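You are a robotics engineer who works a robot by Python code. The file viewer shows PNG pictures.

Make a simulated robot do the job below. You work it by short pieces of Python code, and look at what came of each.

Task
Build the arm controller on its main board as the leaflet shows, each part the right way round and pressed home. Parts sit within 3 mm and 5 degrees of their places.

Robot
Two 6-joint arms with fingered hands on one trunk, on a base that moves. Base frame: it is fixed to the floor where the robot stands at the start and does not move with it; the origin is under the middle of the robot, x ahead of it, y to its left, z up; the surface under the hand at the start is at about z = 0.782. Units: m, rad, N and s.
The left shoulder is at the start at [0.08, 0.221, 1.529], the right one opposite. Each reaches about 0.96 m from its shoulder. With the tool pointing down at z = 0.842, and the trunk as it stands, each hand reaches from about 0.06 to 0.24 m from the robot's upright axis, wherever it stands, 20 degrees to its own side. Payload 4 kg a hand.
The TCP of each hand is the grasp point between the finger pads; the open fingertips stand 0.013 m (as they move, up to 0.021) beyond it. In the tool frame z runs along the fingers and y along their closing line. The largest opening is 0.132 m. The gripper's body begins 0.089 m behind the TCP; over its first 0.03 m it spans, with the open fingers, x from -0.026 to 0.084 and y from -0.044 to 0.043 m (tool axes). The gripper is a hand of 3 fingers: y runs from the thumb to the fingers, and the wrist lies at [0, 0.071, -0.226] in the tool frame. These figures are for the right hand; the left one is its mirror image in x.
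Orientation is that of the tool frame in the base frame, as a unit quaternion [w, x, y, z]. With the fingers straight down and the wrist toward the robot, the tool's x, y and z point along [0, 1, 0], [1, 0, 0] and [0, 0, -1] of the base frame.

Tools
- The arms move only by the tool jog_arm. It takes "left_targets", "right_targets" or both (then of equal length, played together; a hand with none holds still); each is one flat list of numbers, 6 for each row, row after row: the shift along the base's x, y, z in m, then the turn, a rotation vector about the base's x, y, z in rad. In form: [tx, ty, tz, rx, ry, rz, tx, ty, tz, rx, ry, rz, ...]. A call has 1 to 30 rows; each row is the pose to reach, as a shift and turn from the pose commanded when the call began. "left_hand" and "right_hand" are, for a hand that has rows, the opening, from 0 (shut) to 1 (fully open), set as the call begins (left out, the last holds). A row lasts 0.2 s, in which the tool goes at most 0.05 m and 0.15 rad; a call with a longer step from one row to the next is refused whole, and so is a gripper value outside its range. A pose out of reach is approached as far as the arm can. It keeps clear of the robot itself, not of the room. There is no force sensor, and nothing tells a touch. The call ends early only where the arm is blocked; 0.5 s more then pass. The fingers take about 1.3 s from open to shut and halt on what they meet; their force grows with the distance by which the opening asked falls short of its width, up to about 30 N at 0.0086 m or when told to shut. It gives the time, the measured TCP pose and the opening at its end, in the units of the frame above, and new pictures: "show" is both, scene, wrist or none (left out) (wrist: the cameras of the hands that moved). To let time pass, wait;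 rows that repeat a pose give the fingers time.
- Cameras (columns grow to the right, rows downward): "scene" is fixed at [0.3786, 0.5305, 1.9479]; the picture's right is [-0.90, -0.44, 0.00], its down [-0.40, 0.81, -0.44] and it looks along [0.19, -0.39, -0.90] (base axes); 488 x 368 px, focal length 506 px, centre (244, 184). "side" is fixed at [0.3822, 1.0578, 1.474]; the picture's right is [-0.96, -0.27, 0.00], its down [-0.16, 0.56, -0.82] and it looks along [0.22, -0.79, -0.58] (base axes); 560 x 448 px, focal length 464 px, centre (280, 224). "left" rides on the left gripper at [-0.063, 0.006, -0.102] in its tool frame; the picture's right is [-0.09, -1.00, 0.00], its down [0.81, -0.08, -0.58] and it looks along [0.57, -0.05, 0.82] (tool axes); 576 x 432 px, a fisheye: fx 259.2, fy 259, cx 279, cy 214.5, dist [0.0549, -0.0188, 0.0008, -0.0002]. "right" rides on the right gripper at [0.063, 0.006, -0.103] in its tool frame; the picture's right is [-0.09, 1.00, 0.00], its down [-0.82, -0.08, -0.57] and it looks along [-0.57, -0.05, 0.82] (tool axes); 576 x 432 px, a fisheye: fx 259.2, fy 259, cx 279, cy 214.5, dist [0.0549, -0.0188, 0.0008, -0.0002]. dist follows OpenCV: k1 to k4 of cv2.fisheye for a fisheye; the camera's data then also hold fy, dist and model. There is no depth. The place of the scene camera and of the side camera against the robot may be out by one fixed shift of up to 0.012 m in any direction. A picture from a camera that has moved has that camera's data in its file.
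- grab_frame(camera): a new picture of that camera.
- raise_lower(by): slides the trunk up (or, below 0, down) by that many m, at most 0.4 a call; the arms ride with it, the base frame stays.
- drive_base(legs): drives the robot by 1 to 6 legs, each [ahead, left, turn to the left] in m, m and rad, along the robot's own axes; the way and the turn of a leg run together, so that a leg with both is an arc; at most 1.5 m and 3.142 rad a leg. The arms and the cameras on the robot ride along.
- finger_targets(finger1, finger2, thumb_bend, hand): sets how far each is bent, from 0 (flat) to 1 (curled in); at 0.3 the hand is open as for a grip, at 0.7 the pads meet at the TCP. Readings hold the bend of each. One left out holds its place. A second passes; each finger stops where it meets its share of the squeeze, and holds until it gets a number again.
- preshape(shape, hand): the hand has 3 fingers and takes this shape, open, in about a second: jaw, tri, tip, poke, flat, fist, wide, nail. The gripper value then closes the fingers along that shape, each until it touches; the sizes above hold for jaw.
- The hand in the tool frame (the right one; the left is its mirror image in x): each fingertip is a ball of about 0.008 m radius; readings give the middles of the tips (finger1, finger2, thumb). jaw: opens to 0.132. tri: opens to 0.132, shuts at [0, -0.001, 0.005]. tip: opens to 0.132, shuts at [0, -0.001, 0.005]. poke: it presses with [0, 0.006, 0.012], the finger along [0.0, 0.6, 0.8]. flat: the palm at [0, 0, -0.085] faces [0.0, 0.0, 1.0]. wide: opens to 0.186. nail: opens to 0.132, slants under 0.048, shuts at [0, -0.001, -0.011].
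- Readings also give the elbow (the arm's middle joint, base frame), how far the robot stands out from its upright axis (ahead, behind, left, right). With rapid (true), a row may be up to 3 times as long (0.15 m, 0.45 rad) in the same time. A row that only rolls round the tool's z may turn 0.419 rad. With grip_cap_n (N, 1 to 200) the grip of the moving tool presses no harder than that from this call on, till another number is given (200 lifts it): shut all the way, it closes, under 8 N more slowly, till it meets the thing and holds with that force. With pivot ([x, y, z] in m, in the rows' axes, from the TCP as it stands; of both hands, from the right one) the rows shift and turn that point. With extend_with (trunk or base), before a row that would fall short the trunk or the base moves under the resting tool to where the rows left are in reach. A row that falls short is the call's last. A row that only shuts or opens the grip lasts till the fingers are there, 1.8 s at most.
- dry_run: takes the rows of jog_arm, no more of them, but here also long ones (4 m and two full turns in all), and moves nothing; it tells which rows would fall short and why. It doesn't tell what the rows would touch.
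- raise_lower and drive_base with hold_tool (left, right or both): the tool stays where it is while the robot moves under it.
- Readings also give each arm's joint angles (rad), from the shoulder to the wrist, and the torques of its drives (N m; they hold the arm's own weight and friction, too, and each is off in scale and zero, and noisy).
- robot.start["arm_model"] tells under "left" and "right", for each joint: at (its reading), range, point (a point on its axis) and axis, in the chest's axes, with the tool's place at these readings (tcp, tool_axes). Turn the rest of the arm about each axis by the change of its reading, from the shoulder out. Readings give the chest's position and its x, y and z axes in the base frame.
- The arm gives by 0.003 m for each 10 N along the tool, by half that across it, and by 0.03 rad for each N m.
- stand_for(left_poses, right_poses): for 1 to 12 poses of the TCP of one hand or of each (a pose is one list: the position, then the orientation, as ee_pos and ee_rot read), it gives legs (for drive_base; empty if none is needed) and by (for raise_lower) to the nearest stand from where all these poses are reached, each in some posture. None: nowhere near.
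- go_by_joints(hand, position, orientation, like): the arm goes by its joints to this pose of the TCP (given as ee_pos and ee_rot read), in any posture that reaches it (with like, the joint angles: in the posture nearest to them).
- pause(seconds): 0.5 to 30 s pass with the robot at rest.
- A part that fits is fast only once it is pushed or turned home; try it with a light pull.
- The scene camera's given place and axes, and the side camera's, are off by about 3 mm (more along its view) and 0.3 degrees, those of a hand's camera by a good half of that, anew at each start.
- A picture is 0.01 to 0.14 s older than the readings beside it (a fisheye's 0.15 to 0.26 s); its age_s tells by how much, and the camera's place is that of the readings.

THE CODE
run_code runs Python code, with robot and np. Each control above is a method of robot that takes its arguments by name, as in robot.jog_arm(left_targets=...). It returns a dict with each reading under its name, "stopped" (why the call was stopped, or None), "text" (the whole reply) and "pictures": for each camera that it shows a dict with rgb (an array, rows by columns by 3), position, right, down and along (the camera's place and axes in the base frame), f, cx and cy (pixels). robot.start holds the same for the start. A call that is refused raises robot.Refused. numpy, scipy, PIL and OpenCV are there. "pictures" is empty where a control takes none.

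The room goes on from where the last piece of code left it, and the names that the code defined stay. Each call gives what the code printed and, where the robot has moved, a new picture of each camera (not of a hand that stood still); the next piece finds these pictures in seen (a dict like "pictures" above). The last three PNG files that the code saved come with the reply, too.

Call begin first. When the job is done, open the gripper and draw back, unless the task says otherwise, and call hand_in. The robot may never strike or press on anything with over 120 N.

Request:
begin()

```text
The code runs in /workdir/runs/start0.
clock: 0.0
left_ee_pos: [0.3083, 0.7192, 0.9951]
left_ee_rot: [0.001, 0.707, 0.707, 0.0]
left_grip_width: 0.1319
left_shape: jaw
left_bend: [0.3, 0.3, 0.3]
left_fingertips: [[-0.0123, 0.074, 0.0048], [0.0121, 0.0744, 0.0053], [0.0001, -0.0745, 0.0039]]
left_joint angles: [1.035, 0.569, 0.0, 1.084, -0.641, -1.969, -1.194]
left_joint torques: [0.31, 19.1, -0.75, 7.31, -0.55, -0.28, -0.04]
left_elbow: [0.2001, 0.4232, 1.234]
right_ee_pos: [0.6543, -0.152, 0.9864]
right_ee_rot: [0.0, 0.706, 0.708, -0.001]
right_grip_width: 0.1322
right_shape: jaw
right_bend: [0.3, 0.3, 0.3]
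right_fingertips: [[0.0121, 0.0744, 0.0051], [-0.0112, 0.074, 0.0047], [0.0, -0.0746, 0.0043]]
right_joint angles: [-0.105, 0.927, 0.0, 0.4, 0.075, -2.019, 0.113]
right_joint torques: [-1.12, 22.59, -2.7, 6.05, 0.35, -0.31, -0.25]
right_elbow: [0.403, -0.1858, 1.3358]
trunk travel left (down, up): [-0.781, 0.059]
robot x, y, heading: [-0.001, 0.0004, -0.004]
stands out: [0.783, 0.29, 0.771, 0.297]
chest position: [0.005, 0.0023, 1.5285]
chest axes: [[1.0, 0.0, -0.003], [0.0, 1.0, -0.0015], [0.003, 0.0015, 1.0]]
at 0 s; pictures: scene, right, left, side
```

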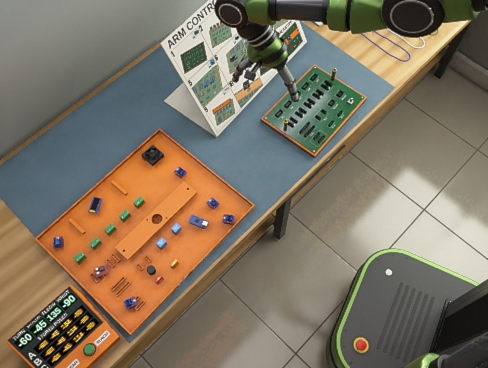

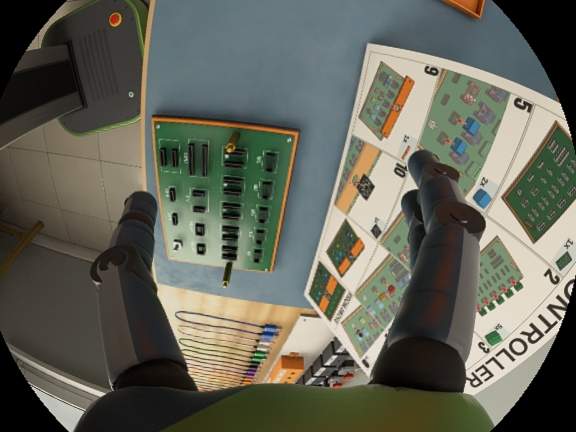

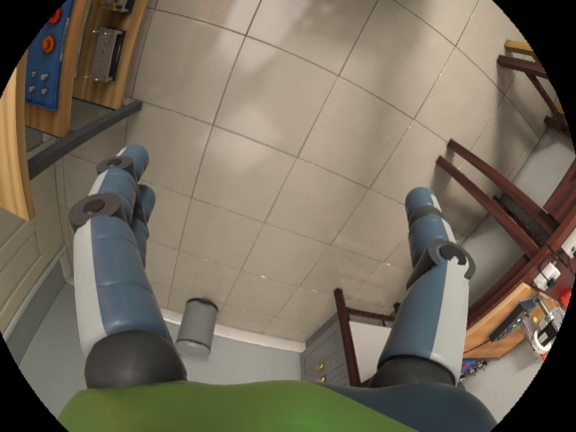

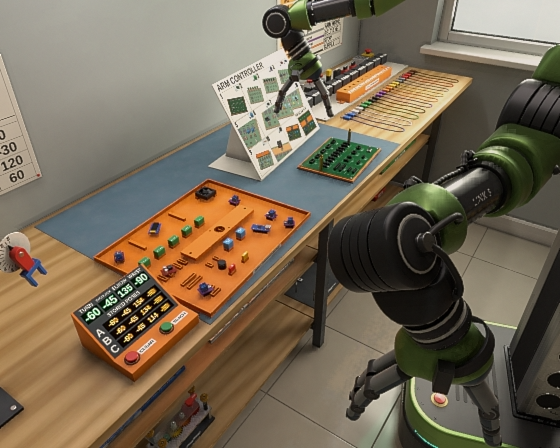

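```python
import os, json
from PIL import Image
print(os.getcwd(), os.listdir('.'))
print(robot.start.keys())
print(robot.start['arm_model'])
for k,v in robot.start['pictures'].items():
    print(k, {a:(b if a!='rgb' else b.shape) for a,b in v.items()})
def save(p,name,box=None,s=2):
    im=Image.fromarray(p['rgb'] if isinstance(p,dict) else p)
    if box: im=im.crop(box)
    im=im.resize((int(im.width*s),int(im.height*s)),Image.LANCZOS); im.save(name)
P=robot.start['pictures']
save(P['scene'],'a.png',s=3); save(P['right'],'b.png',s=2.5); save(P['side'],'c.png',s=2.5)
print([m for m in dir(robot) if not m.startswith('_')])
import time
```

```text
/workdir/runs/start0 ['now.json', '.link', '.new', '.mark', '.shown', 'printed.txt', 'pics']
dict_keys(['stopped', 'text', 'clock', 'left_ee_pos', 'left_ee_rot', 'left_grip_width', 'left_shape', 'left_bend', 'left_fingertips', 'left_joint angles', 'left_joint torques', 'left_elbow', 'right_ee_pos', 'right_ee_rot', 'right_grip_width', 'right_shape', 'right_bend', 'right_fingertips', 'right_joint angles', 'right_joint torques', 'right_elbow', 'trunk travel left (down, up)', 'robot x, y, heading', 'stands out', 'chest position', 'chest axes', 'pictures', 'arm_model'])
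{'left': {'at': [1.03515, 0.5688, 0.0, 1.08333, -0.64141, -1.96943, -1.19433], 'range': [[-1.8675, 1.8675], [-1.15192, 2.16421], [0.0, 0.0], [0.03491, 2.56563], [-2.86234, 2.86234], [-2.00713, 2.00713], [-3.00197, 3.00197]], 'point': [[0.0751, 0.2183, 0.1043], [0.0754, 0.2185, 0.0007], [0.1067, 0.2707, -0.0939], [0.1957, 0.4201, -0.2942], [0.2531, 0.5166, -0.3228], [0.3713, 0.7159, -0.3032], [0.3266, 0.716, -0.3571]], 'axis': [[-0.003, -0.0015, 1.0], [0.8599, -0.5104, 0.0018], [0.0, 0.0, 0.0], [0.8599, -0.5104, 0.0018], [-0.5085, -0.857, -0.084], [0.7156, -0.3663, -0.5947], [0.6387, -0.0014, 0.7694]], 'slides': [False, False, False, False, False, False, False], 'tcp': [0.3018, 0.7163, -0.5292], 'tool_axes': [[-0.0002, 1.0, 0.002], [1.0, 0.0002, 0.0053], [0.0053, 0.002, -1.0]]}, 'right': {'at': [-0.10524, 0.92642, 0.0, 0.40003, 0.07522, -2.01917, 0.1131], 'range': [[-1.8675, 1.8675], [-1.15192, 2.16421], [0.0, 0.0], [0.03491, 2.56563], [-2.86234, 2.86234], [-2.00713, 2.00713], [-3.00197, 3.00197]], 'point': [[0.0751, -0.2233, 0.1036], [0.0755, -0.2232, 0.0], [0.1651, -0.2136, -0.0673], [0.3968, -0.189, -0.1939], [0.4935, -0.1787, -0.2569], [0.7181, -0.1549, -0.3125], [0.6733, -0.1548, -0.3663]], 'axis': [[0.003, 0.0015, -1.0], [0.1051, -0.9945, -0.0012], [0.0, 0.0, 0.0], [0.1051, -0.9945, -0.0012], [0.9656, 0.1023, -0.2389], [0.0869, -0.9935, -0.0742], [-0.6393, 0.0015, -0.7689]], 'slides': [False, False, False, False, False, False, False], 'tcp': [0.6484, -0.1544, -0.5384], 'tool_axes': [[-0.0001, 1.0, 0.002], [1.0, 0.0001, 0.0045], [0.0045, 0.002, -1.0]]}}
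scene {'position': array([0.3786, 0.5305, 1.9479]), 'right': array([-0.8964, -0.4432,  0.    ]), 'down': array([-0.3986,  0.8063, -0.437 ]), 'along': array([ 0.1937, -0.3917, -0.8995]), 'f': 505.5, 'cx': 244.0, 'cy': 184.0, 'age_s': 0.023, 'rgb': (368, 488, 3)}
right {'position': array([ 0.6599, -0.0885,  1.0883]), 'right': array([ 0.9958, -0.0914, -0.001 ]), 'down': array([-0.0741, -0.8142,  0.5758]), 'along': array([-0.0534, -0.5734, -0.8175]), 'f': 259.2, 'cx': 279.0, 'cy': 214.5, 'fy': 259.0, 'dist': array([ 0.0549, -0.0188,  0.0008, -0.0002]), 'model': 'fisheye', 'age_s': 0.226, 'rgb': (432, 576, 3)}
left {'position': array([0.314 , 0.6571, 1.0973]), 'right': array([-0.9957, -0.0927,  0.0013]), 'down': array([-0.0751,  0.8148,  0.5749]), 'along': array([-0.0543,  0.5723, -0.8183]), 'f': 259.2, 'cx': 279.0, 'cy': 214.5, 'fy': 259.0, 'dist': array([ 0.0549, -0.0188,  0.0008, -0.0002]), 'model': 'fisheye', 'age_s': 0.217, 'rgb': (432, 576, 3)}
side {'position': array([0.3822, 1.0578, 1.474 ]), 'right': array([-0.9617, -0.2741,  0.    ]), 'down': array([-0.1582,  0.5551, -0.8166]), 'along': array([ 0.2238, -0.7853, -0.5772]), 'f': 464.3, 'cx': 280.0, 'cy': 224.0, 'age_s': 0.053, 'rgb': (448, 560, 3)}
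['Refused', 'start']
at 0 s; pictures: a.png, b.png, c.png
```

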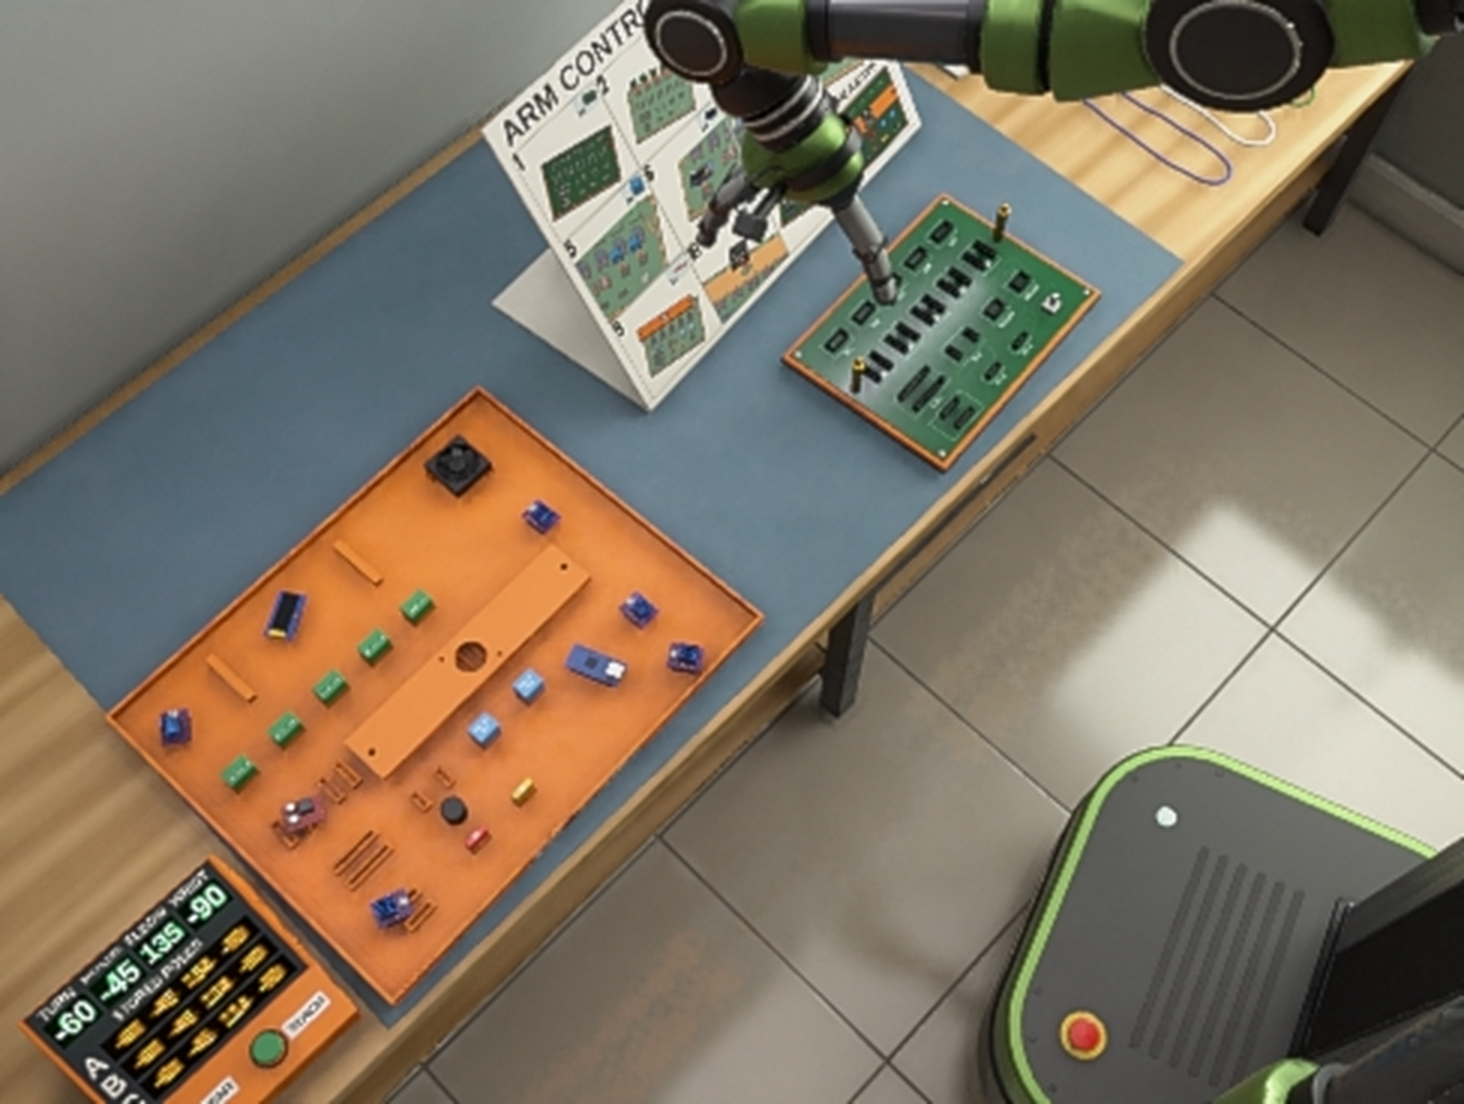

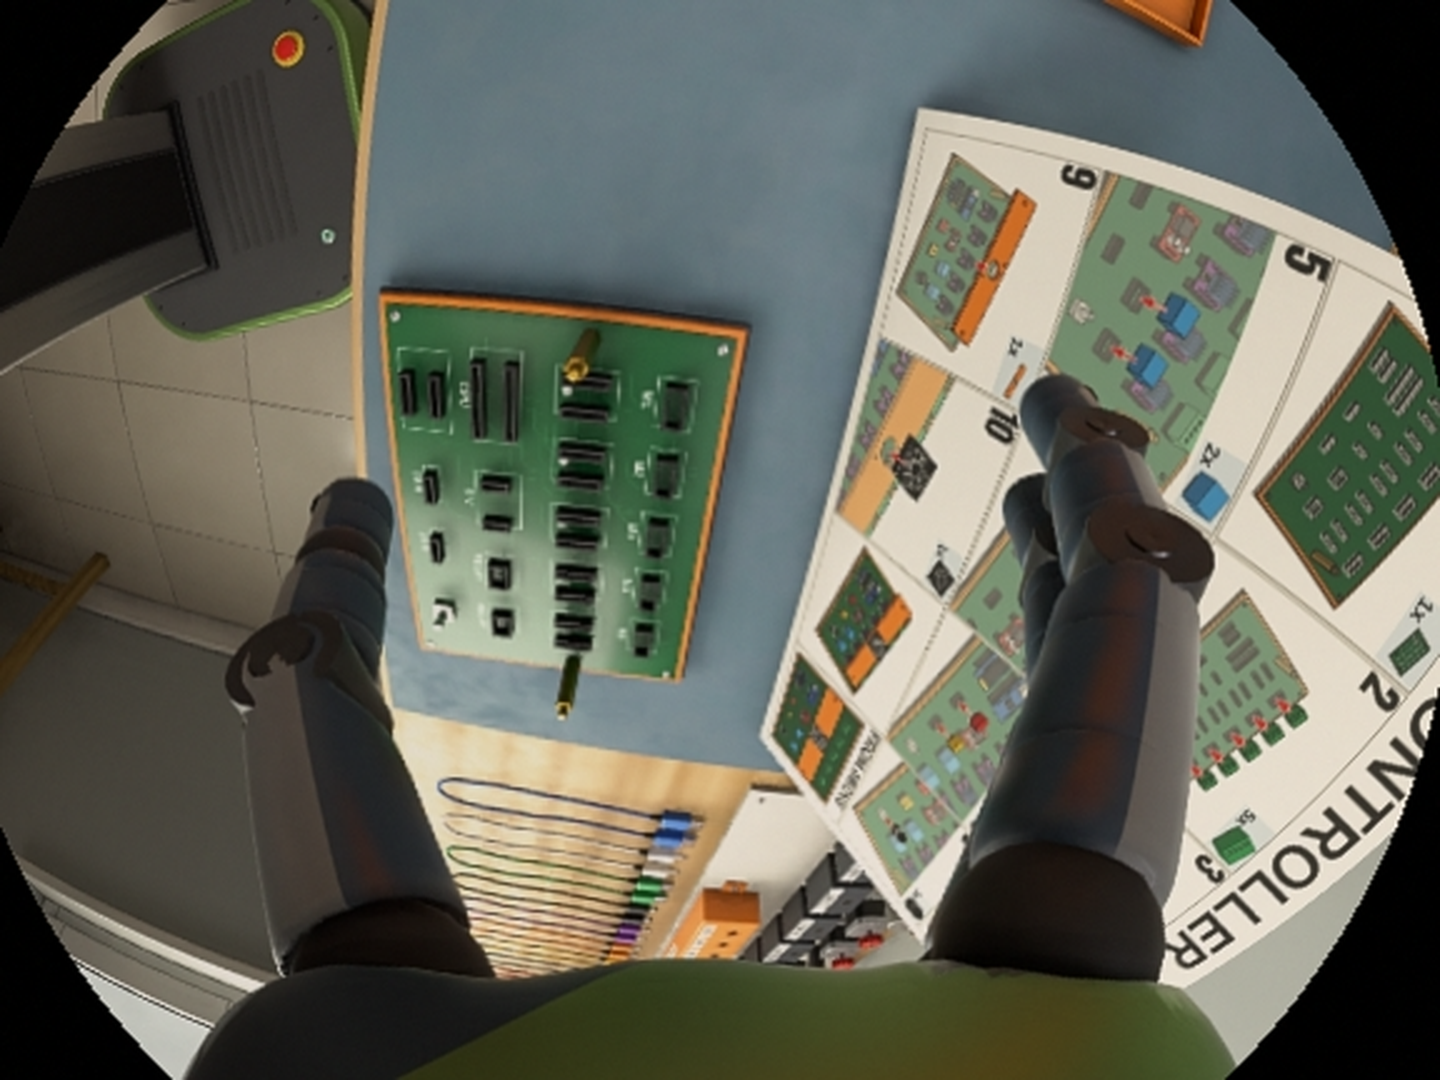

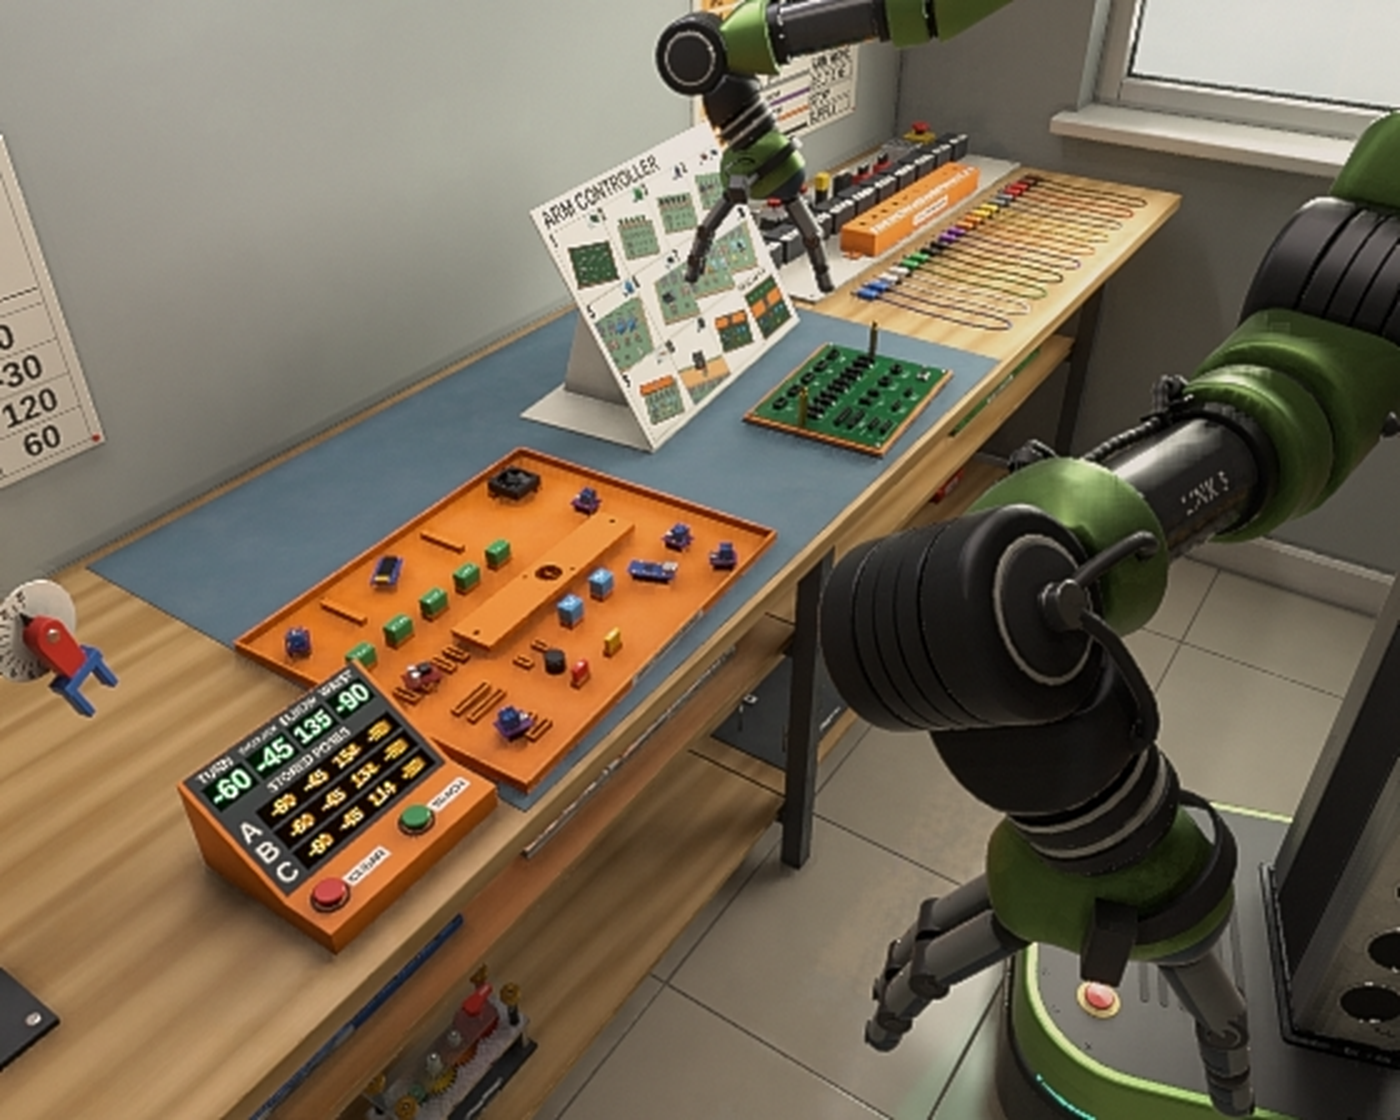

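```python
lib = r'''
import numpy as np, cv2, pickle, time
from PIL import Image, ImageDraw
from scipy.spatial.transform import Rotation as Rot
np.set_printoptions(precision=4,suppress=True,linewidth=160)
def q2R(q): return Rot.from_quat([q[1],q[2],q[3],q[0]]).as_matrix()
def R2q(R):
    q=Rot.from_matrix(R).as_quat(); return [float(q[3]),float(q[0]),float(q[1]),float(q[2])]
def camR(p): return np.array([p['right'],p['down'],p['along']]).T
def rays_cam(p,uv):
    uv=np.atleast_2d(np.array(uv,float))
    if p.get('model')=='fisheye':
        x=(uv[:,0]-p['cx'])/p['f']; y=(uv[:,1]-p['cy'])/p['fy']
        td=np.hypot(x,y); th=td.copy(); k=p['dist']
        for i in range(10):
            t2=th*th
            f=th*(1+k[0]*t2+k[1]*t2**2+k[2]*t2**3+k[3]*t2**4)-td
            df=1+3*k[0]*t2+5*k[1]*t2**2+7*k[2]*t2**3+9*k[3]*t2**4
            th-=f/df
        s=np.sin(th)/np.maximum(td,1e-12)
        return np.stack([x*s,y*s,np.cos(th)],1)
    d=np.stack([(uv[:,0]-p['cx'])/p['f'],(uv[:,1]-p['cy'])/p['f'],np.ones(len(uv))],1)
    return d/np.linalg.norm(d,axis=1)[:,None]
def rays(p,uv): return rays_cam(p,uv)@camR(p).T
def proj_cam(p,c):
    if p.get('model')=='fisheye':
        r=np.hypot(c[...,0],c[...,1]); th=np.arctan2(r,c[...,2]); k=p['dist']; t2=th*th
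        td=th*(1+k[0]*t2+k[1]*t2**2+k[2]*t2**3+k[3]*t2**4); s=td/np.maximum(r,1e-12)
        return np.stack([p['cx']+p['f']*c[...,0]*s,p['cy']+p['fy']*c[...,1]*s],-1)
    return np.stack([p['cx']+p['f']*c[...,0]/c[...,2],p['cy']+p['f']*c[...,1]/c[...,2]],-1)
def proj(p,X):
    return proj_cam(p,(np.array(X,float)-p['position'])@camR(p))
def onz(p,uv,z):
    d=rays(p,uv); t=(z-p['position'][2])/d[:,2]; return p['position']+d*t[:,None]
def tri(obs):
    A=np.zeros((3,3)); b=np.zeros(3)
    for p,uv in obs:
        d=rays(p,uv)[0]; M=np.eye(3)-np.outer(d,d); A+=M; b+=M@p['position']
    X=np.linalg.solve(A,b)
    return X,[np.round(proj(p,X)-np.array(uv),1).tolist() for p,uv in obs]
def save(p,name,box=None,s=2):
    im=Image.fromarray(p['rgb'] if isinstance(p,dict) else p)
    if box: im=im.crop(box)
    im=im.resize((int(im.width*s),int(im.height*s)),Image.LANCZOS); im.save(name)
def warp(p,O,U,V,nu,nv):
    a,b=np.meshgrid(np.arange(nu),np.arange(nv))
    X=np.array(O)+a[...,None]*np.array(U)+b[...,None]*np.array(V)
    uv=proj(p,X).astype(np.float32)
    return cv2.remap(p['rgb'],uv[...,0],uv[...,1],cv2.INTER_CUBIC)
'''
open('lib.py','w').write(lib); exec(lib)
S=P['scene']; Sd=P['side']; Rr=P['right']
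for n,uv in dict(b1=(781,358),b2=(945,194),b3=(1101,292),b4=(945,470),t1=(477,388),t2=(763,620),t3=(393,1003),t4=(107,717),l1=(649,411),l2=(920,125),edge1=(390,1030),edge2=(1180,262)).items():
    print(n,onz(S,np.array(uv)/3,0.787))
print(tri([(S,np.array((482,127))/3),(Sd,np.array((530,211))/2.5)]))
print(tri([(S,np.array((649,411))/3),(Sd,np.array((655,451))/2.5),(Rr,np.array((918,108))/2.5)]))
print(tri([(S,np.array((920,125))/3),(Sd,np.array((801,321))/2.5),(Rr,np.array((760,738))/2.5)]))
print(tri([(S,np.array((945,470))/3),(Sd,np.array((882,454))/2.5),(Rr,np.array((380,290))/2.5)]))
print(robot.start['text'])
```

```text
b1 [[ 0.6755 -0.1702  0.787 ]]
b2 [[ 0.6146 -0.4087  0.787 ]]
b3 [[ 0.4404 -0.3674  0.787 ]]
b4 [[ 0.497 -0.129  0.787]]
t1 [[ 0.9065 -0.0203  0.787 ]]
t2 [[0.5775 0.07   0.787 ]]
t3 [[0.6893 0.4709 0.787 ]]
t4 [[1.0157 0.3818 0.787 ]]
l1 [[ 0.7568 -0.0675  0.787 ]]
l2 [[ 0.6699 -0.4767  0.787 ]]
edge1 [[0.681  0.4884 0.787 ]]
edge2 [[ 0.3859 -0.4325  0.787 ]]
(array([ 0.9016, -0.0955,  1.0543]), [[-0.8, -0.2], [0.6, 0.2]])
(array([ 0.7596, -0.0766,  0.7829]), [[0.7, -2.2], [0.4, 1.3], [1.1, -3.4]])
(array([ 0.6682, -0.4692,  0.7989]), [[-0.1, -0.8], [-0.1, -0.4], [-1.0, -1.7]])
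(array([ 0.4992, -0.134 ,  0.7893]), [[0.1, -2.2], [0.5, 1.0], [-0.9, -2.7]])
clock: 0.0
left_ee_pos: [0.3083, 0.7192, 0.9951]
left_ee_rot: [0.001, 0.707, 0.707, 0.0]
left_grip_width: 0.1319
left_shape: jaw
left_bend: [0.3, 0.3, 0.3]
left_fingertips: [[-0.0123, 0.074, 0.0048], [0.0121, 0.0744, 0.0053], [0.0001, -0.0745, 0.0039]]
left_joint angles: [1.035, 0.569, 0.0, 1.084, -0.641, -1.969, -1.194]
left_joint torques: [0.31, 19.1, -0.75, 7.31, -0.55, -0.28, -0.04]
left_elbow: [0.2001, 0.4232, 1.234]
right_ee_pos: [0.6543, -0.152, 0.9864]
right_ee_rot: [0.0, 0.706, 0.708, -0.001]
right_grip_width: 0.1322
right_shape: jaw
right_bend: [0.3, 0.3, 0.3]
right_fingertips: [[0.0121, 0.0744, 0.0051], [-0.0112, 0.074, 0.0047], [0.0, -0.0746, 0.0043]]
right_joint angles: [-0.105, 0.927, 0.0, 0.4, 0.075, -2.019, 0.113]
right_joint torques: [-1.12, 22.59, -2.7, 6.05, 0.35, -0.31, -0.25]
right_elbow: [0.403, -0.1858, 1.3358]
trunk travel left (down, up): [-0.781, 0.059]
robot x, y, heading: [-0.001, 0.0004, -0.004]
stands out: [0.783, 0.29, 0.771, 0.297]
chest position: [0.005, 0.0023, 1.5285]
chest axes: [[1.0, 0.0, -0.003], [0.0, 1.0, -0.0015], [0.003, 0.0015, 1.0]]
at 0 s; pictures: none, as the robot has not moved
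```

```python
lib2 = r'''
from scipy.optimize import least_squares
AM=robot.start['arm_model']
def rotv(v): return Rot.from_rotvec(np.array(v,float)).as_matrix()
def Rz(a): return rotv([0,0,a])
def _ax(a,t):
    K=np.array([[0,-a[2],a[1]],[a[2],0,-a[0]],[-a[1],a[0],0]]); return np.eye(3)+np.sin(t)*K+(1-np.cos(t))*K@K
def fk(h,q,full=False):
    m=AM[h]; R=np.eye(3); t=np.zeros(3); pts=[]; axs=[]
    for i in range(7):
        a=np.array(m['axis'][i]); p=np.array(m['point'][i]); pts.append(R@p+t)
        n=np.linalg.norm(a)
        axs.append(R@a/max(n,1e-9))
        if n<.5: continue
        Ri=_ax(a/n,q[i]-m['at'][i]); t=t+R@(p-Ri@p); R=R@Ri
    P_=R@np.array(m['tcp'])+t; RR=R@np.array(m['tool_axes']).T
    return (P_,RR,np.array(pts),np.array(axs)) if full else (P_,RR)
IDX=[0,1,3,4,5,6]
def ik(h,pos,R,cp,cR,q0,iters=60):
    p=cR.T@(np.array(pos)-cp); Rt=cR.T@R; q=np.array(q0,float); rg=np.array(AM[h]['range'])
    for it in range(iters):
        P_,RR,pts,axs=fk(h,q,True)
        e=np.r_[p-P_,0.3*Rot.from_matrix(Rt@RR.T).as_rotvec()]
        if np.linalg.norm(e)<1e-4: break
        J=np.array([np.r_[np.cross(axs[i],P_-pts[i]),0.3*axs[i]] for i in IDX]).T
        dq=J.T@np.linalg.solve(J@J.T+1e-4*np.eye(6),e)
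        dq*=min(1,0.4/np.abs(dq).max())
        q[IDX]+=dq; q=np.clip(q,rg[:,0],rg[:,1])
    mar=np.minimum(q-rg[:,0],rg[:,1]-q)[IDX].min()
    return q,float(np.linalg.norm(e)),float(mar)
CAM={'right':(np.array([0.063,0.006,-0.103]),np.array([[-0.09,1,0],[-0.82,-0.08,-0.57],[-0.57,-0.05,0.82]]).T)}
ST=dict(robot.start)
def upd(r):
    for k,v in r.items():
        if k not in('pictures',): ST[k]=v
    return r
def pose(h='right'): return np.array(ST[h+'_ee_pos']),q2R(ST[h+'_ee_rot'])
def chest(): return np.array(ST['chest position']),np.array(ST['chest axes']).T
RD=np.array([[0,1,0],[1,0,0],[0,0,-1.]]).T
def down(yaw_deg): return Rz(np.radians(yaw_deg))@RD
'''
open('lib2.py','w').write(lib2); exec(lib2)
for h in ['left','right']:
    p,R=pose(h); c=P[h]
    print(h,R.T@(c['position']-p)); print(R.T@camR(c))
    CAM[h]=(R.T@(c['position']-p),R.T@camR(c))
cp,cR=chest()
# reach map over yaw and trunk height, board position
for tgt in [(0.56,-0.27,0.81),(0.45,-0.22,0.81),(0.7,-0.22,0.81),(0.7,0.1,0.81)]:
  print(tgt)
  for dz in [0,-0.1,-0.2,-0.3,-0.4]:
    s=''
    q=np.array(ST['right_joint angles'])
    for yaw in range(-180,181,30):
        best=None
        for q0 in ([0,0.6,0,1,0,-1.5,0],[0,0.6,0,1,-1,-1.2,-2],[0,0.6,0,1,1,-1.2,2]):
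            q,e,m=ik('right',tgt,down(yaw),cp+[0,0,dz],cR,q0,30)
            if e<1e-3 and (best is None or m>best): best=m
        s+=' %5s'%('-' if best is None else '%.2f'%best)
    print(dz,s)
```

```text
left [-0.0622  0.0058 -0.1021]
[[-0.0927  0.814   0.5735]
 [-0.9957 -0.0743 -0.0555]
 [-0.0026 -0.5762  0.8174]]
right [ 0.0633  0.0056 -0.102 ]
[[-0.0942 -0.8148 -0.5721]
 [ 0.9955 -0.0772 -0.0539]
 [-0.0003 -0.5745  0.8184]]
(0.56, -0.27, 0.81)
0   0.06  0.90  0.86  0.60  0.18     -     -     -  0.48  0.69  0.98  0.62  0.06
-0.1   0.01  0.70  0.61  0.30  0.06     -     -     -  0.15  0.42  0.73  0.45  0.01
-0.2      -  0.56  0.38  0.08     -     -     -     -     -  0.20  0.49  0.34     -
-0.3      -  0.40  0.17     -     -     -     -     -     -  0.00  0.27  0.26     -
-0.4      -  0.15     -     -     -     -     -     -     -     -  0.05  0.17     -
(0.45, -0.22, 0.81)
0      -  0.77  0.84  0.51  0.25  0.09  0.04  0.09  0.25  0.50  0.83  0.77     -
-0.1      -  0.60  0.61  0.27     -     -     -     -     -  0.27  0.60  0.60     -
-0.2      -  0.47  0.37  0.05     -     -     -     -     -  0.05  0.37  0.47     -
-0.3      -  0.27  0.13     -     -     -     -     -     -     -  0.13  0.27     -
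-0.4      -  0.05     -     -     -     -     -     -     -     -     -  0.05     -
(0.7, -0.22, 0.81)
0      -     -     -     -     -     -     -     -     -     -     -     -     -
-0.1      -  0.66  0.58     -     -     -     -     -     -     -  0.57  0.67     -
-0.2      -  0.50  0.63  0.38  0.27     -     -     -  0.27  0.37  0.62  0.50     -
-0.3      -  0.40  0.41  0.16     -     -     -     -     -  0.16  0.41  0.40     -
-0.4      -  0.32  0.23     -     -     -     -     -     -     -  0.23  0.32     -
(0.7, 0.1, 0.81)
0      -     -     -     -     -     -     -     -     -     -     -     -     -
-0.1      -     -     -     -     -     -     -     -     -     -     -     -     -
-0.2   0.55     -  0.62     -     -     -     -     -     -     -     -     -  0.55
-0.3   0.42     -  0.52  0.59     -     -     -     -     -     -     -  0.63  0.42
-0.4   0.34     -  0.42  0.40  0.22     -     -     -     -     -  0.24  0.43  0.34
at 0 s; pictures: none, as the robot has not moved
```

```python
lib3 = r'''
def rows_to(p0,R0,wps,step=0.03,astep=0.11):
    rows=[]; pa,Ra=np.array(p0),R0
    for (pb,Rb) in wps:
        pb=np.array(pb,float); rv=Rot.from_matrix(Rb@Ra.T).as_rotvec()
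        n=max(1,int(np.ceil(max(np.linalg.norm(pb-pa)/step,np.linalg.norm(rv)/astep)-1e-6)))
        for i in range(1,n+1):
            rows.append((pa+(pb-pa)*i/n,rotv(rv*i/n)@Ra))
        pa,Ra=pb,Rb
    return rows
def flat(p0,R0,rows):
    return [float(x) for p,R in rows for x in np.r_[p-p0,Rot.from_matrix(R@R0.T).as_rotvec()]]
def check(h,wps,dz=0,verbose=False):
    p0,R0=pose(h); rows=rows_to(p0,R0,wps); cp,cR=chest(); q=np.array(ST[h+'_joint angles']); mm=9; me=0; md=0
    for p,R in rows:
        q2,e,m=ik(h,p,R,cp+[0,0,dz],cR,q); md=max(md,np.abs(q2-q).max()); q=q2; mm=min(mm,m); me=max(me,e)
        if verbose: print(p,q,round(e,4),round(m,2))
    return dict(err=round(me,4),minmargin=round(mm,2),endmargin=round(m,2),maxstep=round(md,2),q=q,n=len(rows))
def dry(h,wps):
    p0,R0=pose(h); r=robot.dry_run(**{h+'_targets':flat(p0,R0,[(np.array(p,float),R) for p,R in wps])}); return r['text']
CMD={}
def move(h,wps,step=0.03,astep=0.11,hand=None,show='none',rel='meas',hold=0,**kw):
    p0,R0=pose(h) if (rel=='meas' or h not in CMD) else CMD[h]
    rows=rows_to(p0,R0,wps,step,astep); rows+= [rows[-1]]*hold
    while rows:
        ch,rows=rows[:30],rows[30:]
        a={h+'_targets':flat(p0,R0,ch)}
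        if hand is not None: a[h+'_hand']=float(hand)
        if not rows and show!='none': a['show']=show
        r=upd(robot.jog_arm(**a,**kw)); p0,R0=ch[-1]; CMD[h]=(p0,R0)
        if r['stopped']: print('STOPPED',r['stopped'],r['text']); CMD.pop(h,None); break
    return r
def grab(c='right'):
    r=robot.grab_frame(camera=c); upd(r); p=dict(r['pictures'][c])
    if c in('left','right'):
        p['tcp']=pose(c); p['tips']=np.array(ST[c+'_fingertips']); p['q']=np.array(ST[c+'_joint angles'])
    return p
def stat(h='right'):
    p,R=pose(h); print(h,p,'yaw %.1f'%np.degrees(np.arctan2(R[1,1],R[0,1])),'z',R[:,2],'w',ST[h+'_grip_width'],'q',np.array(ST[h+'_joint angles']),'chest',ST['chest position'],'t',ST['clock'])
'''
open('lib3.py','w').write(lib3); exec(lib3)
L0=np.array([0.7596,-0.0766,0.785]); Lu=np.array([0.6682,-0.4692,0.785])-L0; Lw=np.linalg.norm(Lu); Lu/=Lw
Lv=np.array([0.9016,-0.0955,1.0543])-L0; Lv-=Lu*(Lv@Lu); Lh=np.linalg.norm(Lv); Lv/=Lh; Ln=np.cross(Lu,Lv); print(Lu,Lv,Ln,Lw,Lh)
def leafpose(u,v,d,tilt=20):
    R=rotv(Lu*np.radians(tilt))@down(77)
    cam=L0+Lu*u+Lv*v+Ln*d
    return cam-R@CAM['right'][0],R
p,R=leafpose(0.2,0.16,0.24); print(p,R, R@CAM['right'][1][:,2])
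w=[((0.60,-0.2,0.98),down(40)),(p,R)]
print(check('right',w,verbose=True)); print(dry('right',w))
```

```text
[-0.2267 -0.974   0.    ] [ 0.4557 -0.1061  0.8838] [-0.8607  0.2004  0.4679] 0.4030988960540577 0.3047187899486272
[ 0.6713 -0.2671  0.9645] [[-0.9156  0.2251  0.3331]
 [ 0.2113  0.9743 -0.0776]
 [-0.342  -0.0006 -0.9397]] [ 0.7843 -0.2368 -0.5733]
[ 0.6465 -0.1589  0.9855] [-0.1086  0.8855  0.      0.4722  0.0037 -2.0071  0.0074] 0.0191 0.0
[ 0.6388 -0.1657  0.9846] [-0.1104  0.8174  0.      0.6043 -0.0694 -2.0071 -0.1054] 0.0423 0.0
[ 0.631  -0.1726  0.9837] [-0.1124  0.7614  0.      0.7102 -0.1458 -2.0071 -0.2256] 0.0571 0.0
[ 0.6233 -0.1794  0.9827] [-0.1144  0.7107  0.      0.8025 -0.2234 -2.0071 -0.3502] 0.0658 0.0
[ 0.6155 -0.1863  0.9818] [-0.116   0.663   0.      0.8858 -0.3    -2.0071 -0.4768] 0.069 0.0
[ 0.6078 -0.1931  0.9809] [-0.117   0.617   0.      0.9627 -0.3733 -2.0071 -0.6029] 0.0674 0.0
[ 0.6  -0.2   0.98] [-0.1172  0.572   0.      1.035  -0.4417 -2.0071 -0.7269] 0.0617 0.0
[ 0.6102 -0.2096  0.9778] [-0.1177  0.557   0.      1.0499 -0.5097 -2.0071 -0.8017] 0.0324 0.0
[ 0.6204 -0.2192  0.9756] [-0.117   0.5392  0.      1.0704 -0.5697 -2.0071 -0.8704] 0.0024 0.0
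[ 0.6306 -0.2287  0.9734] [-0.1146  0.5192  0.      1.0937 -0.6219 -1.93   -0.9334] 0.0 0.08
[ 0.6407 -0.2383  0.9712] [-0.1095  0.4973  0.      1.1171 -0.667  -1.8406 -0.9912] 0.0 0.17
[ 0.6509 -0.2479  0.9689] [-0.1014  0.4742  0.      1.1394 -0.7054 -1.7452 -1.0444] 0.0 0.26
[ 0.6611 -0.2575  0.9667] [-0.0901  0.4508  0.      1.1594 -0.7379 -1.6437 -1.0937] 0.0 0.36
[ 0.6713 -0.2671  0.9645] [-0.0754  0.4278  0.      1.176  -0.765  -1.536  -1.1396] 0.0 0.47
{'err': 0.069, 'minmargin': 0.0, 'endmargin': 0.47, 'maxstep': np.float64(0.13), 'q': array([-0.0754,  0.4278,  0.    ,  1.176 , -0.765 , -1.536 , -1.1396]), 'n': 14}
right hand would fall short: row 1, 2 (row 1: joint 5 at its end (1 is at the shoulder); short by 0.071 m and 0.663 rad; another posture of the arm reaches the last pose; with extend_with the robot looks for a place from which the rows are in reach)
right fingertips at the last pose, as now bent (base frame): [[0.676, -0.193, 0.957], [0.698, -0.199, 0.966], [0.653, -0.341, 0.962]]
at 0 s; pictures: scene, side
```

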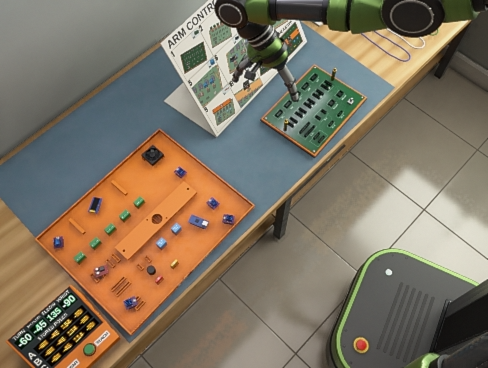

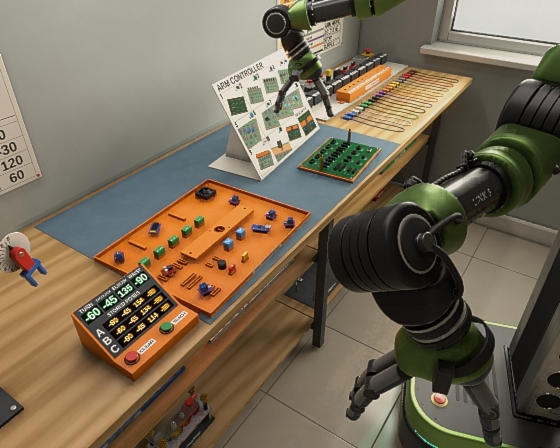

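```python
lib4 = r'''
def jplan(h,pos,R,q0=None,n=12):
    cp,cR=chest(); qa=np.array(ST[h+'_joint angles']); rg=np.array(AM[h]['range']); qa=np.clip(qa,rg[:,0],rg[:,1])
    qb,e,m=ik(h,pos,R,cp,cR,qa if q0 is None else q0,150)
    w=[]
    for i in range(1,n+1):
        P_,RR=fk(h,qa+(qb-qa)*i/n); w.append((cp+cR@P_,cR@RR))
    w[-1]=(np.array(pos,float),R)
    return w,qb,e,m
'''
open('lib4.py','w').write(lib4); exec(lib4)
p,R=leafpose(0.2,0.16,0.24)
w,qb,e,m=jplan('right',p,R); print(qb,e,m)
for a,b in w: print(a, 'dist to leaflet', round((a-L0)@Ln,3))
t=dry('right',w); print(t)
if 'fall short' not in t:
    r=move('right',w); stat()
    pic=grab(); 
    def leaf(pic,name,u0=-0.01,u1=0.42,v0=-0.01,v1=0.315,res=0.0003):
        im=warp(pic,L0+Lu*u0+Lv*v1,Lu*res,-Lv*res,int((u1-u0)/res),int((v1-v0)/res)); Image.fromarray(im).save(name)
    leaf(pic,'a.png')
```

```text
[-0.0754  0.4277  0.      1.1762 -0.765  -1.5361 -1.1396] 4.077569410540961e-05 0.47105774263004196
[ 0.6647 -0.1603  0.9781] dist to leaflet 0.155
[ 0.6731 -0.168   0.9701] dist to leaflet 0.143
[ 0.6801 -0.1759  0.9637] dist to leaflet 0.132
[ 0.6855 -0.184   0.9588] dist to leaflet 0.124
[ 0.6893 -0.1925  0.9552] dist to leaflet 0.117
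[ 0.6914 -0.2014  0.9529] dist to leaflet 0.112
[ 0.6918 -0.2107  0.9518] dist to leaflet 0.11
[ 0.6907 -0.2206  0.9519] dist to leaflet 0.109
[ 0.688  -0.2311  0.9532] dist to leaflet 0.109
[ 0.6838 -0.2423  0.9556] dist to leaflet 0.112
[ 0.6782 -0.2543  0.9594] dist to leaflet 0.116
[ 0.6713 -0.2671  0.9645] dist to leaflet 0.122
every row is in reach
right fingertips at the last pose, as now bent (base frame): [[0.676, -0.193, 0.957], [0.698, -0.199, 0.966], [0.653, -0.341, 0.962]]
right [ 0.6695 -0.2681  0.9666] yaw 77.0 z [ 0.3298 -0.081  -0.9406] w 0.1322 q [-0.072  0.414  0.     1.206 -0.766 -1.546 -1.154] chest [0.004, 0.0022, 1.5269] t 6.2
at 6 s; pictures: scene, right, side, a.png
```

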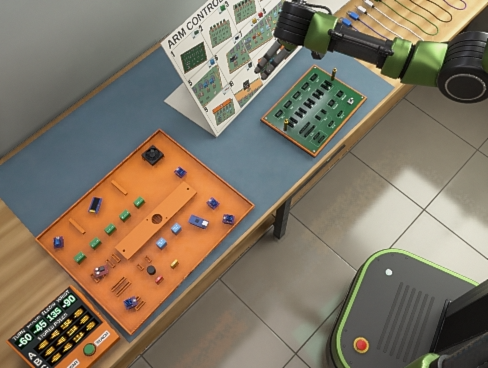

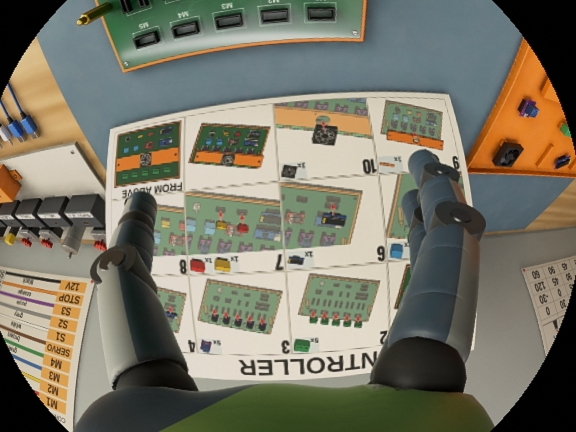

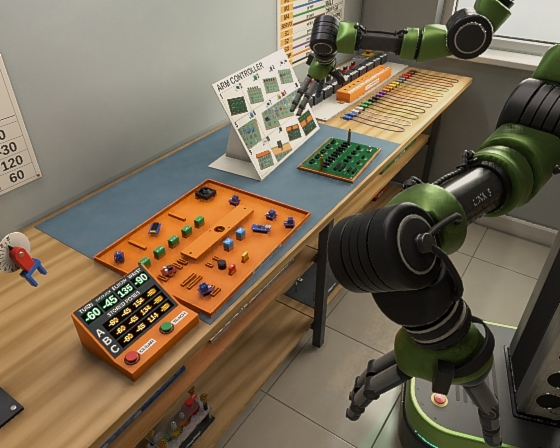

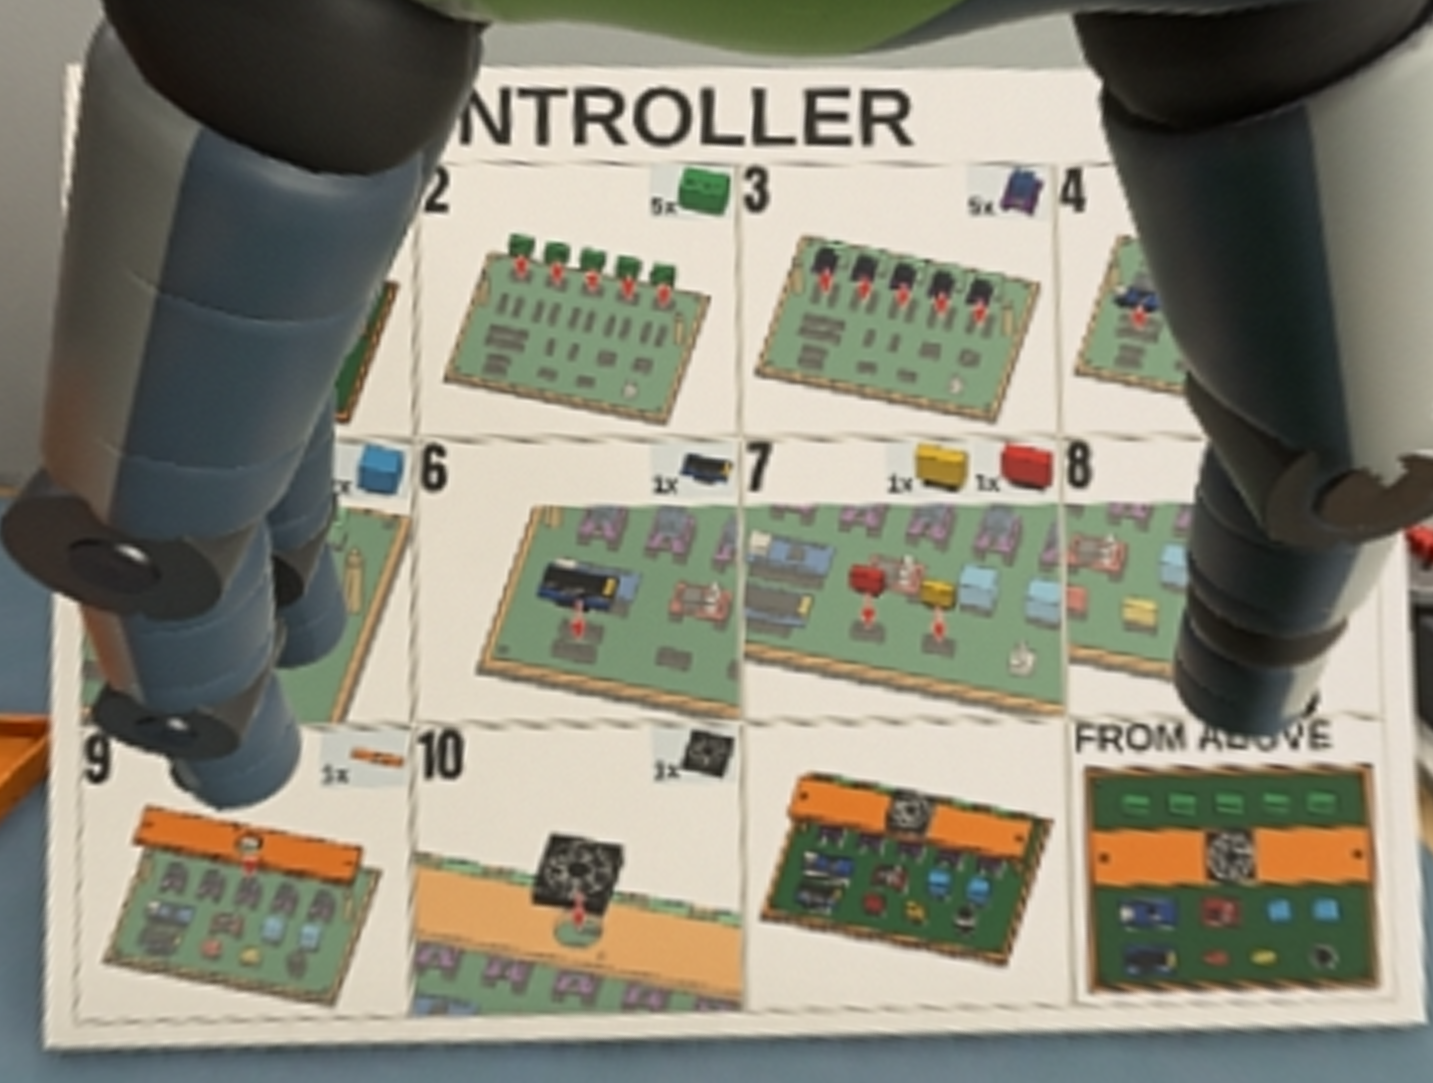

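```python
pic1=pic
save(pic1,'a.png',s=2.5)
for nm,obs in dict(ll=[(Rr,np.array((918,108))/2.5),(pic1,(449.5,94))],lr=[(Rr,np.array((760,738))/2.5),(pic1,(109.5,128.5))]).items():
    print(nm,tri(obs))
```

```text
ll (array([ 0.7561, -0.0809,  0.7903]), [[0.2, 0.1], [0.1, -0.2]])
lr (array([ 0.6704, -0.4905,  0.7865]), [[0.0, -0.2], [-0.2, 0.2]])
at 6 s; pictures: a.png
```

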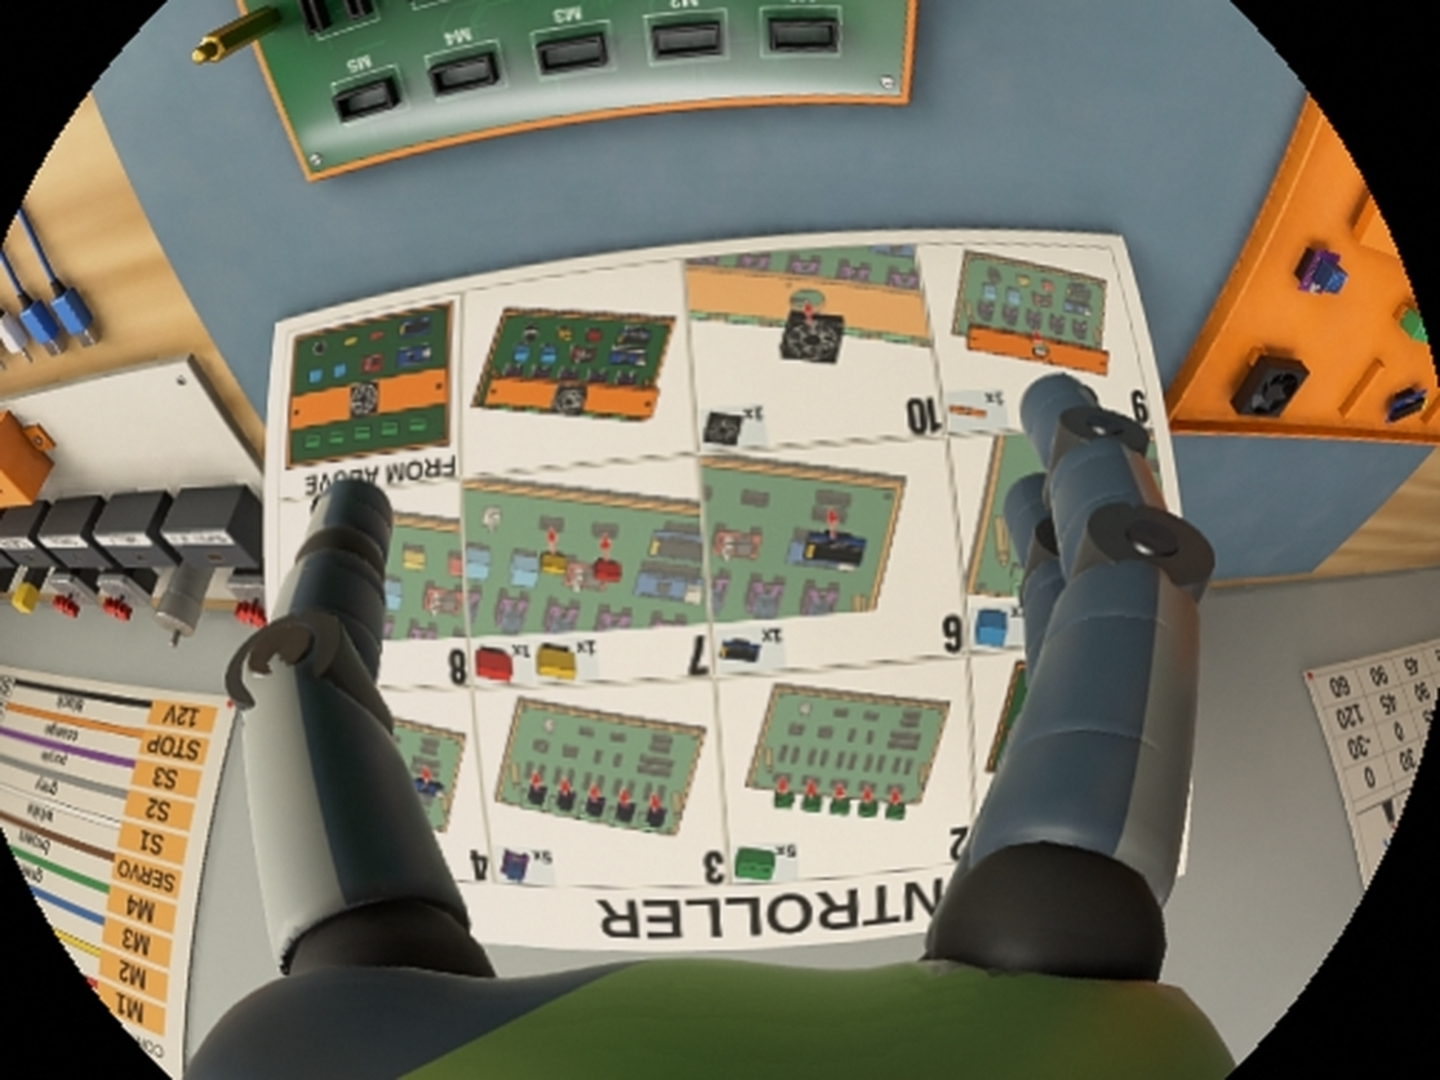

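```python
p,R=leafpose(0.10,0.16,0.22,12)
print(check('right',[(p,R)]),(p-L0)@Ln)
r=move('right',[(p,R)]); stat(); pic2=grab(); leaf(pic2,'a.png')
# feature matching
def feats(a,b):
    sift=cv2.SIFT_create(); 
    ga=cv2.resize(cv2.cvtColor(a['rgb'],cv2.COLOR_RGB2GRAY),None,fx=2,fy=2,interpolation=cv2.INTER_CUBIC); gb=cv2.resize(cv2.cvtColor(b['rgb'],cv2.COLOR_RGB2GRAY),None,fx=2,fy=2,interpolation=cv2.INTER_CUBIC)
    ka,da=sift.detectAndCompute(ga,None); kb,db=sift.detectAndCompute(gb,None)
    m=cv2.BFMatcher().knnMatch(da,db,k=2); m=[x for x,y in m if x.distance<0.7*y.distance]
    return np.array([ka[x.queryIdx].pt for x in m])/2-0.25,np.array([kb[x.trainIdx].pt for x in m])/2-0.25
ua,ub=feats(pic1,pic2); X=[]
for a,b in zip(ua,ub):
    if np.linalg.norm(a-b)<10: continue
    x,e=tri([(pic1,a),(pic2,b)])
    if np.abs(e).max()<2 and abs((x-L0)@Ln)<0.03 and x[2]>0.8: X.append(x)
X=np.array(X); print(len(X)); c=X.mean(0); n=np.linalg.svd(X-c)[2][2]; n*=np.sign(n[2]); print(n,(c-L0)@Ln,np.std((X-c)@n))
```

```text
{'err': 0.0001, 'minmargin': 0.43, 'endmargin': 0.47, 'maxstep': np.float64(0.2), 'q': array([-0.2154,  0.7325,  0.    ,  0.6221, -0.7072, -1.5387, -0.9604]), 'n': 4} 0.10597360473290354
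right [ 0.7009 -0.1727  0.9405] yaw 76.7 z [ 0.2031 -0.0437 -0.9782] w 0.1322 q [-0.211  0.717  0.     0.648 -0.702 -1.541 -0.965] chest [0.0041, 0.0024, 1.527] t 7.8
180
[-0.8488  0.1857  0.4951] -0.007732160802008556 0.0013875256467464042
at 8 s; pictures: scene, right, side, a.png
```

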